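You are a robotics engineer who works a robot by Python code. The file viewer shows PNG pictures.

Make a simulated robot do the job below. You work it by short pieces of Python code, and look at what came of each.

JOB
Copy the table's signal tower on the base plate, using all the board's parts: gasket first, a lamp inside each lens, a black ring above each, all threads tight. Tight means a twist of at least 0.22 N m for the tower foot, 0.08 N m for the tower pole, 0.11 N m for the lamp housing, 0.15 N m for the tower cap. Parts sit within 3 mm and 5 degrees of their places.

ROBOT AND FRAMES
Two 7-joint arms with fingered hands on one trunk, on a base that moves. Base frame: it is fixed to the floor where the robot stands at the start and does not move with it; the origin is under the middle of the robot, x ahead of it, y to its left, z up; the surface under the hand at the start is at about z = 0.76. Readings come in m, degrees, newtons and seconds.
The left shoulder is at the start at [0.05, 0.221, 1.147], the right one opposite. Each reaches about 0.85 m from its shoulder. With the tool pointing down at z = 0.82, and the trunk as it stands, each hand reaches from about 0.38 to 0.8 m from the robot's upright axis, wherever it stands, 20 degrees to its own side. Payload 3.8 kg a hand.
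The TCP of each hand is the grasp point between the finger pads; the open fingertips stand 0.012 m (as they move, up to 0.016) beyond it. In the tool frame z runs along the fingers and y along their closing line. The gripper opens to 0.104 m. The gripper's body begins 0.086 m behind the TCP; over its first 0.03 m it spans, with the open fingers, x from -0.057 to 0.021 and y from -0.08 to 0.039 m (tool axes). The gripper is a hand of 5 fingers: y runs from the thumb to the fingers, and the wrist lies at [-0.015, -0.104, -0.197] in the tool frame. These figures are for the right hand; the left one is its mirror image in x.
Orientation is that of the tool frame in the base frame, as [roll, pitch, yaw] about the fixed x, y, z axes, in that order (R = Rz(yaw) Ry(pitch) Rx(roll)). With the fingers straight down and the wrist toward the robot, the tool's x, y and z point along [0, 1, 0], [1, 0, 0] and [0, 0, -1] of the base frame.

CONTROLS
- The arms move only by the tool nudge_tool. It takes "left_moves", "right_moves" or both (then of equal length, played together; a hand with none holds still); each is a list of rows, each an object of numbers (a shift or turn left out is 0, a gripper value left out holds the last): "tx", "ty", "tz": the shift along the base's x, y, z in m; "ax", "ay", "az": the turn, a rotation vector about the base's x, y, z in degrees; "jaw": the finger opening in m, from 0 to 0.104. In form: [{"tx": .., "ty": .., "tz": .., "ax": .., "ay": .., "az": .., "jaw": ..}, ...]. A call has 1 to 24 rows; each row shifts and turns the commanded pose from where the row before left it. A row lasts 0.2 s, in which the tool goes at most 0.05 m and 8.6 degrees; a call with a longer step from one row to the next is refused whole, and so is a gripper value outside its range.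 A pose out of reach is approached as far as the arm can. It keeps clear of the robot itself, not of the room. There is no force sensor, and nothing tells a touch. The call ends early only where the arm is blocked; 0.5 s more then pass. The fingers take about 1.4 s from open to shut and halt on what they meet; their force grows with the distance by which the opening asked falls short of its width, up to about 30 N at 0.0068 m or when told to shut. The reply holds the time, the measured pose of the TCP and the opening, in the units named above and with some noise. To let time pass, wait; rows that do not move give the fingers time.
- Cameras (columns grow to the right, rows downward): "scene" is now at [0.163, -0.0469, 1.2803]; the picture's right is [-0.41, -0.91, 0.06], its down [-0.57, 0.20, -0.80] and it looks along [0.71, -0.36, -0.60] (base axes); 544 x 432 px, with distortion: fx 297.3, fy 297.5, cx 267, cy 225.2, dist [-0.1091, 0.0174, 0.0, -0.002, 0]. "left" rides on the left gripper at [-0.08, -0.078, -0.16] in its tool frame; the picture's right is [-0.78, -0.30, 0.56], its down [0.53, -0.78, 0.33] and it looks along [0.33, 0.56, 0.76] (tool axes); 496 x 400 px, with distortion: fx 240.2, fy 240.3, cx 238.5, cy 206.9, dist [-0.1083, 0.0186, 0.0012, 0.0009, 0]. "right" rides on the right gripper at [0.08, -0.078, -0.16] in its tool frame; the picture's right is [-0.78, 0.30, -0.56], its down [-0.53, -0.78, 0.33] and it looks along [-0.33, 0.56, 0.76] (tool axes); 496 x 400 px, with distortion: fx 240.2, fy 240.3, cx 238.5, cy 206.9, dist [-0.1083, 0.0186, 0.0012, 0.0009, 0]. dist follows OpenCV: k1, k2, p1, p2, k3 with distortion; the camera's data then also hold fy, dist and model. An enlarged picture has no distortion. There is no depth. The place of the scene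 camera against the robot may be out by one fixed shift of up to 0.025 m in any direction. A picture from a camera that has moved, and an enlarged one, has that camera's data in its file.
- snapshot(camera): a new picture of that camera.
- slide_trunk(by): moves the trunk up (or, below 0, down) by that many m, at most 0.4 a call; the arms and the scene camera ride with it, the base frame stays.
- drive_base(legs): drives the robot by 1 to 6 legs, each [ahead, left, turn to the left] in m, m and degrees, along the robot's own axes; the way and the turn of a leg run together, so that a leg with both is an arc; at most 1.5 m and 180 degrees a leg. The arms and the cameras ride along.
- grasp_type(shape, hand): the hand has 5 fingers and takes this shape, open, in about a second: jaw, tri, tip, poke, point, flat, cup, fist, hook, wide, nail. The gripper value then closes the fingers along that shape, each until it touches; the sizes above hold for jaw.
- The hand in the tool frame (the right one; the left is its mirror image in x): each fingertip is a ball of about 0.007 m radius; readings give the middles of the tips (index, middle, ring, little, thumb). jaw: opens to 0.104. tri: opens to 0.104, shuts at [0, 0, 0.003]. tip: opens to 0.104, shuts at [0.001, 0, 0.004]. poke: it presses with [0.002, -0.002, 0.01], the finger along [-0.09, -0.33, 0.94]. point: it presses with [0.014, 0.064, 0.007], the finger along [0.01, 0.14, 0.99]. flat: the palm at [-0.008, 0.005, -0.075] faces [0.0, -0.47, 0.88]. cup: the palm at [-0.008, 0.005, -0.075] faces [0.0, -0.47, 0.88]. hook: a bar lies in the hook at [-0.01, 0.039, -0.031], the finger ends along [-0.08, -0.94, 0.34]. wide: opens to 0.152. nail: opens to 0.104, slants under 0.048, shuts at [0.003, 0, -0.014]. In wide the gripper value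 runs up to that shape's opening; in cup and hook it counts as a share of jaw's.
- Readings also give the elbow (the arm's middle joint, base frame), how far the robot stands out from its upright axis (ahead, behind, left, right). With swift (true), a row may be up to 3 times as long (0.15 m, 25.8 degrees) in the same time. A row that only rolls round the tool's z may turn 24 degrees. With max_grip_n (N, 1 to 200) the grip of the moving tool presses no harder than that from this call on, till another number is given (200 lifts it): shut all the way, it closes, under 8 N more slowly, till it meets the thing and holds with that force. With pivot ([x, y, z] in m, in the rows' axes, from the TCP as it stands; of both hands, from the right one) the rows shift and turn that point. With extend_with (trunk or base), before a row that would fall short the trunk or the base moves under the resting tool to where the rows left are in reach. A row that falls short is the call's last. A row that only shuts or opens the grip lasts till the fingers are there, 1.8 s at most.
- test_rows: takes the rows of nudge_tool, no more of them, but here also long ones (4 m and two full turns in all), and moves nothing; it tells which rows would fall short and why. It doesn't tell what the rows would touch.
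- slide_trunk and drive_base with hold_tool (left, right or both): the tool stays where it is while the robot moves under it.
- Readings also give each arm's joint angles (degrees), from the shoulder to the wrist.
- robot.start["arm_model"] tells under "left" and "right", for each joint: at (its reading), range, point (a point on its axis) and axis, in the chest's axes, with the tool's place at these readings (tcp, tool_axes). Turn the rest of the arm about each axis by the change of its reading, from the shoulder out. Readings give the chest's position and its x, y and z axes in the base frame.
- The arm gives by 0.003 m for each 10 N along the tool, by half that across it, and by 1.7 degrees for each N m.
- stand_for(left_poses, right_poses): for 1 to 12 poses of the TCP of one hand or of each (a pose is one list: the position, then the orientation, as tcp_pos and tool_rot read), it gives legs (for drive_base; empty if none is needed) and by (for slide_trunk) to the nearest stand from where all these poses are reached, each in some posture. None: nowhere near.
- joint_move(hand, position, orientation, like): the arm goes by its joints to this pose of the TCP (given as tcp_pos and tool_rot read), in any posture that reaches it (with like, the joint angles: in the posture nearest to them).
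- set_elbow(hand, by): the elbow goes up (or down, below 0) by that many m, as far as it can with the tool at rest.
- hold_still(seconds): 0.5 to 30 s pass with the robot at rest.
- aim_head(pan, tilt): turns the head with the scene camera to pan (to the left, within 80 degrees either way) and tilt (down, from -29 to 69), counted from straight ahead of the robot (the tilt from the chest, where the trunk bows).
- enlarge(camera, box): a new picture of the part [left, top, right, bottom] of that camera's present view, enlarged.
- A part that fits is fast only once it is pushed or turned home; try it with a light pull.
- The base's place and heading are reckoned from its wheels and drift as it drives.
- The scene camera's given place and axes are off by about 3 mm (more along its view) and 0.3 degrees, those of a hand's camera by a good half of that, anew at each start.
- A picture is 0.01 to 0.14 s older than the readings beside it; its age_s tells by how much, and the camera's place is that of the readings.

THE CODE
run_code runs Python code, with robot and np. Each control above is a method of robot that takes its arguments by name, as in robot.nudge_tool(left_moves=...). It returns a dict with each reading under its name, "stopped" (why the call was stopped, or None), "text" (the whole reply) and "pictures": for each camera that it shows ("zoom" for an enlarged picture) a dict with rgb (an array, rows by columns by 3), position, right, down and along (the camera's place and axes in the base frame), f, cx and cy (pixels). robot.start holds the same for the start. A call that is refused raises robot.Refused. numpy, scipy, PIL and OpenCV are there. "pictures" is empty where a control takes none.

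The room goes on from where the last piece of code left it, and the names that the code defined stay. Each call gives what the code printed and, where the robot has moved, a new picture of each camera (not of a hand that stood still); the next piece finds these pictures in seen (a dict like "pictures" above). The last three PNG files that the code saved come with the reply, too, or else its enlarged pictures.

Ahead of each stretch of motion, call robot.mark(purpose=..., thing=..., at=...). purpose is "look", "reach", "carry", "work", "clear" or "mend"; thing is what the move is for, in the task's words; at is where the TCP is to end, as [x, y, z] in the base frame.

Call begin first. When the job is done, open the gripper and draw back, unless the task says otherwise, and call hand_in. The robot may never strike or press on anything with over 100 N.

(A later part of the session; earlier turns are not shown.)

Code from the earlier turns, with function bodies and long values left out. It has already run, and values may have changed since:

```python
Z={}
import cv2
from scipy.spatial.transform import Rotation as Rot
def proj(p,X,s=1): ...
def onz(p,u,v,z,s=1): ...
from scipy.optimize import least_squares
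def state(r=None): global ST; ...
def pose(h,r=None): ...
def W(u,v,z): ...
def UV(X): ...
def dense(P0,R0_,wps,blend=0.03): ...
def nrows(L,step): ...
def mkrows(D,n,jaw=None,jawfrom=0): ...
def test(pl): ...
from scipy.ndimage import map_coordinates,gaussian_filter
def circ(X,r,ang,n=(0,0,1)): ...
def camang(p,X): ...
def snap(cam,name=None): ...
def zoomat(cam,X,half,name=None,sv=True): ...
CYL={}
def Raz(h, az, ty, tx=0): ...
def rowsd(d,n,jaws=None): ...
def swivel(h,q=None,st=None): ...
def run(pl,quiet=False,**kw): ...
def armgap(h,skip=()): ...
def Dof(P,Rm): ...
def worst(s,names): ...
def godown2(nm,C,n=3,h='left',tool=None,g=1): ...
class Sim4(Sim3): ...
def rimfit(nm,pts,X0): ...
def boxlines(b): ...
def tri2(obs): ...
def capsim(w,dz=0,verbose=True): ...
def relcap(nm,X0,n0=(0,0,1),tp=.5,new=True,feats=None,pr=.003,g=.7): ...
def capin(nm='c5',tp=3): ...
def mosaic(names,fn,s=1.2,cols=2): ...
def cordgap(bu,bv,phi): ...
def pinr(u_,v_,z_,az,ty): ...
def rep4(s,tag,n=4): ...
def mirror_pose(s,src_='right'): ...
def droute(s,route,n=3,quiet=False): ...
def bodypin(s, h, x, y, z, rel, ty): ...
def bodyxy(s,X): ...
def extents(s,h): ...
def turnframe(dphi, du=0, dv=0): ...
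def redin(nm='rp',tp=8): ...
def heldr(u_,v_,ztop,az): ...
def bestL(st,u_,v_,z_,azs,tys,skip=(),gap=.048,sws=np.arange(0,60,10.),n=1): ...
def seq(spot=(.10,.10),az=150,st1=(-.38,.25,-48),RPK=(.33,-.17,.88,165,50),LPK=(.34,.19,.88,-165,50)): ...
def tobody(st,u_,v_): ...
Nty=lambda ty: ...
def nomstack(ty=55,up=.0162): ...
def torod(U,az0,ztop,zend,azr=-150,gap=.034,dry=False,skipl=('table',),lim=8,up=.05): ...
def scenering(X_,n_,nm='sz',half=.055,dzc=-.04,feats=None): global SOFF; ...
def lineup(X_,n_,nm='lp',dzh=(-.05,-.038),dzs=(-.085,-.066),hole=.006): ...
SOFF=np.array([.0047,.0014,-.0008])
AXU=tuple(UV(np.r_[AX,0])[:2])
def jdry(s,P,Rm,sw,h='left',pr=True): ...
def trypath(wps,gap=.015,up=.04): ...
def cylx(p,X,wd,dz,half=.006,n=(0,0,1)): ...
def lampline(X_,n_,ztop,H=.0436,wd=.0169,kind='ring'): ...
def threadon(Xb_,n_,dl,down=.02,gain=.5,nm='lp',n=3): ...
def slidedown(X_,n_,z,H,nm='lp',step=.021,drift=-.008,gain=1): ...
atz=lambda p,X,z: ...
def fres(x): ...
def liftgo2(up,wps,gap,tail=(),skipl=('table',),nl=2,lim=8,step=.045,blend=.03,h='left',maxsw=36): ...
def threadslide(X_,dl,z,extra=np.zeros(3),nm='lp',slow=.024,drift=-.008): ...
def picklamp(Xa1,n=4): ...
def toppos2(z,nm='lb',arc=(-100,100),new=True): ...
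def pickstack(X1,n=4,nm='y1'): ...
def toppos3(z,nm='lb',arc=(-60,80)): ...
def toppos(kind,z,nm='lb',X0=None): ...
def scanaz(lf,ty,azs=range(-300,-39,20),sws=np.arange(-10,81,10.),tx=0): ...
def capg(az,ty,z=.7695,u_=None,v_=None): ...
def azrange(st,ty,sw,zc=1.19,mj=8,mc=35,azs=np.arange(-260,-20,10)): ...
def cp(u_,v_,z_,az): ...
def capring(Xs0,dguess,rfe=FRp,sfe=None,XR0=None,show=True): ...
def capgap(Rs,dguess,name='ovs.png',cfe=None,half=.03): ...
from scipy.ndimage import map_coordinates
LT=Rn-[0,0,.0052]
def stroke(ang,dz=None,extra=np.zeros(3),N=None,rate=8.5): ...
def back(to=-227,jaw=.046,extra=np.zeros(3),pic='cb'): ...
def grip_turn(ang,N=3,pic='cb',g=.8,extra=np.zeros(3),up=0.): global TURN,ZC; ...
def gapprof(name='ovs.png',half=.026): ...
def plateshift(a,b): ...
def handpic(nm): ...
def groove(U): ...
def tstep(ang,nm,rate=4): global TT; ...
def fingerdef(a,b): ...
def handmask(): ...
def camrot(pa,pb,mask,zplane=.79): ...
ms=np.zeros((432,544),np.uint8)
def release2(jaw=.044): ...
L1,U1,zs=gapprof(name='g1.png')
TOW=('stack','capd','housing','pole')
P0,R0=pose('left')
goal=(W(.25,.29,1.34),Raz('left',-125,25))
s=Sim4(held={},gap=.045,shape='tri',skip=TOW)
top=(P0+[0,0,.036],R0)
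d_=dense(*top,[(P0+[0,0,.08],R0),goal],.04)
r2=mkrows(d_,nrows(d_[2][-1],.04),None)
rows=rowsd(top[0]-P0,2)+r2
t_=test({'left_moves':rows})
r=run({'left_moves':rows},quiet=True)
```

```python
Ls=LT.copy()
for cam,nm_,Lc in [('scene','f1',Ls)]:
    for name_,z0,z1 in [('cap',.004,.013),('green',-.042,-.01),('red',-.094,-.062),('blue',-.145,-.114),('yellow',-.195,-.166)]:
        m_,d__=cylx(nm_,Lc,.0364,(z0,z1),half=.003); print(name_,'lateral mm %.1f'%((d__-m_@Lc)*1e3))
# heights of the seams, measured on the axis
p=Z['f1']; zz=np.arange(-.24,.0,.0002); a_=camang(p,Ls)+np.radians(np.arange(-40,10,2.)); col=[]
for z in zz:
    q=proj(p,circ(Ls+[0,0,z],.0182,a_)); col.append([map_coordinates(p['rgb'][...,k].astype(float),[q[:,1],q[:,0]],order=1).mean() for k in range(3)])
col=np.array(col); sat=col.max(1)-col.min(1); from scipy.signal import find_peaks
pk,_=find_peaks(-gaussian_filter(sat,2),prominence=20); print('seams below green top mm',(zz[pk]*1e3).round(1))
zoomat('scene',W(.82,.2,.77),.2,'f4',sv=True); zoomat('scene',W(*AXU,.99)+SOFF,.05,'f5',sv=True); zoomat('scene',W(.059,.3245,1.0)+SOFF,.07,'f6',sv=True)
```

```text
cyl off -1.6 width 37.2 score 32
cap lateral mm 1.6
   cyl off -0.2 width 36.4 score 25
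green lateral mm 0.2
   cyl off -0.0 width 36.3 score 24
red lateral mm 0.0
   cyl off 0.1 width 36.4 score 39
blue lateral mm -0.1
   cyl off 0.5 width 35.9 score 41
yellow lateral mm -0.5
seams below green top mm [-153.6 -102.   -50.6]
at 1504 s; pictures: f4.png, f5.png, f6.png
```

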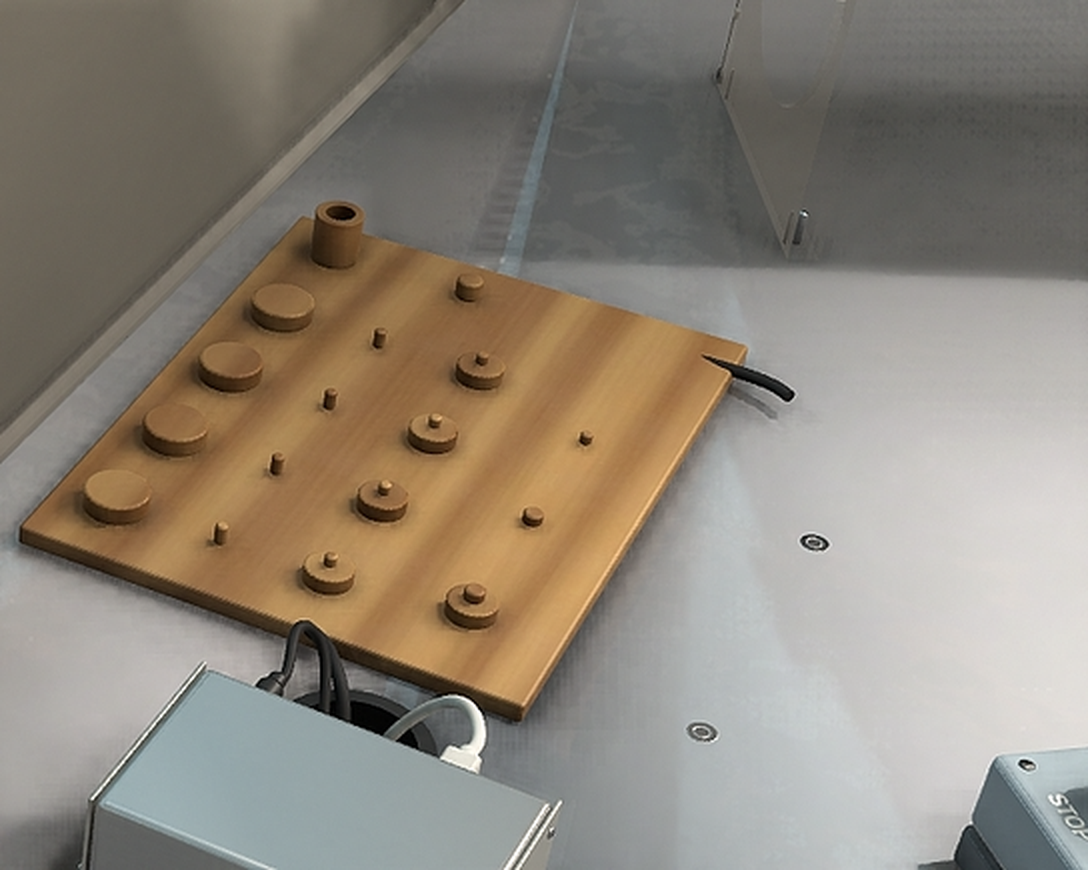

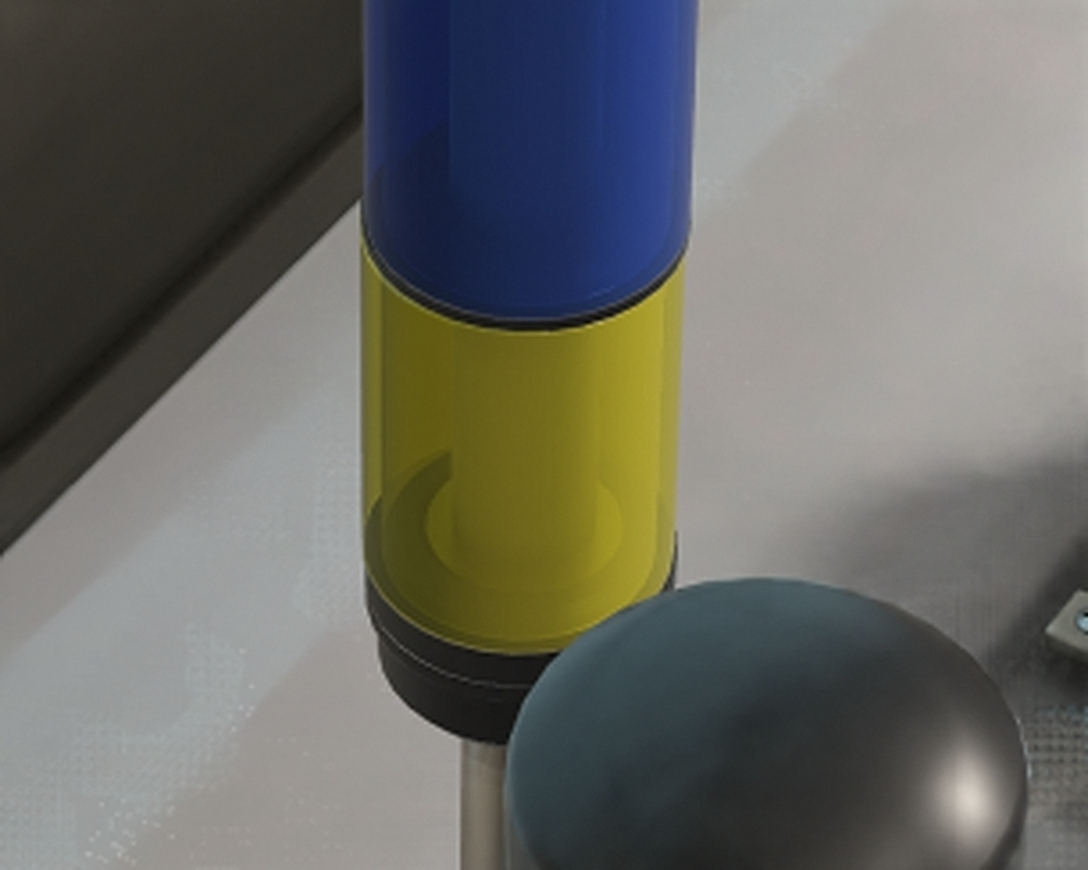

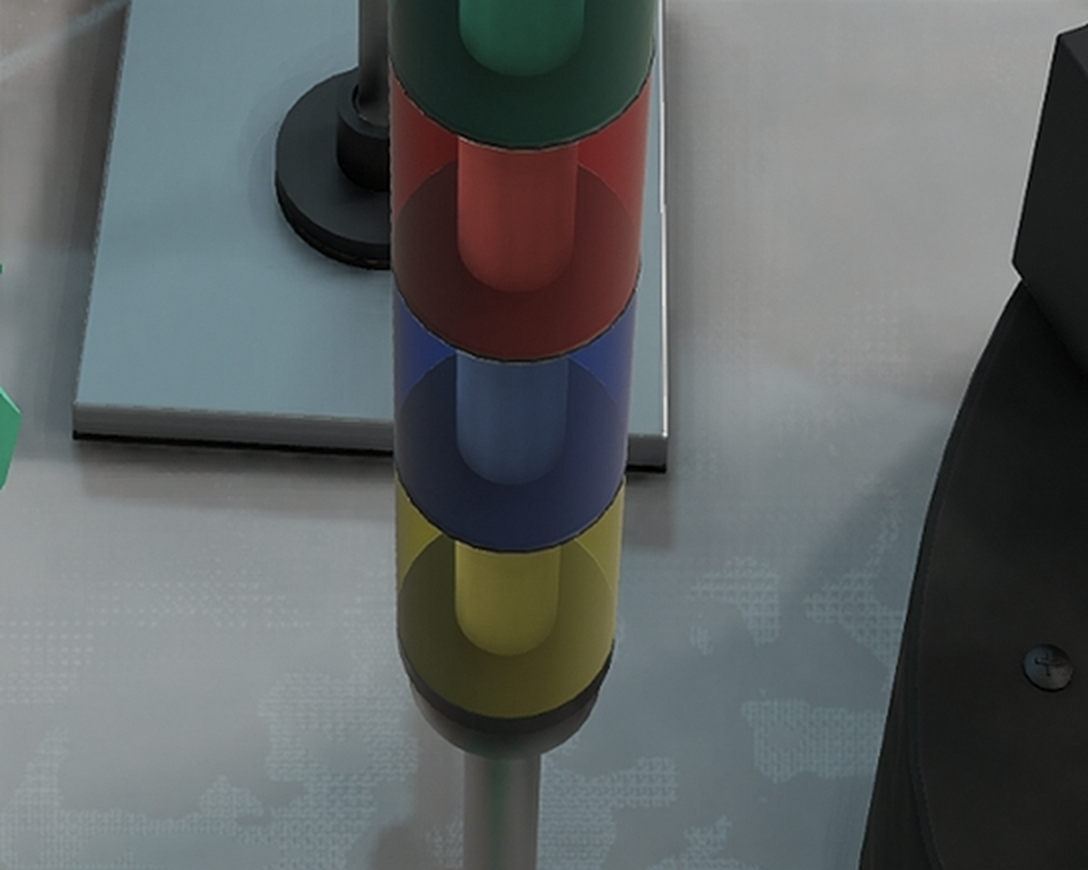

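Request:
hand_in()

```text
Handed in.
```

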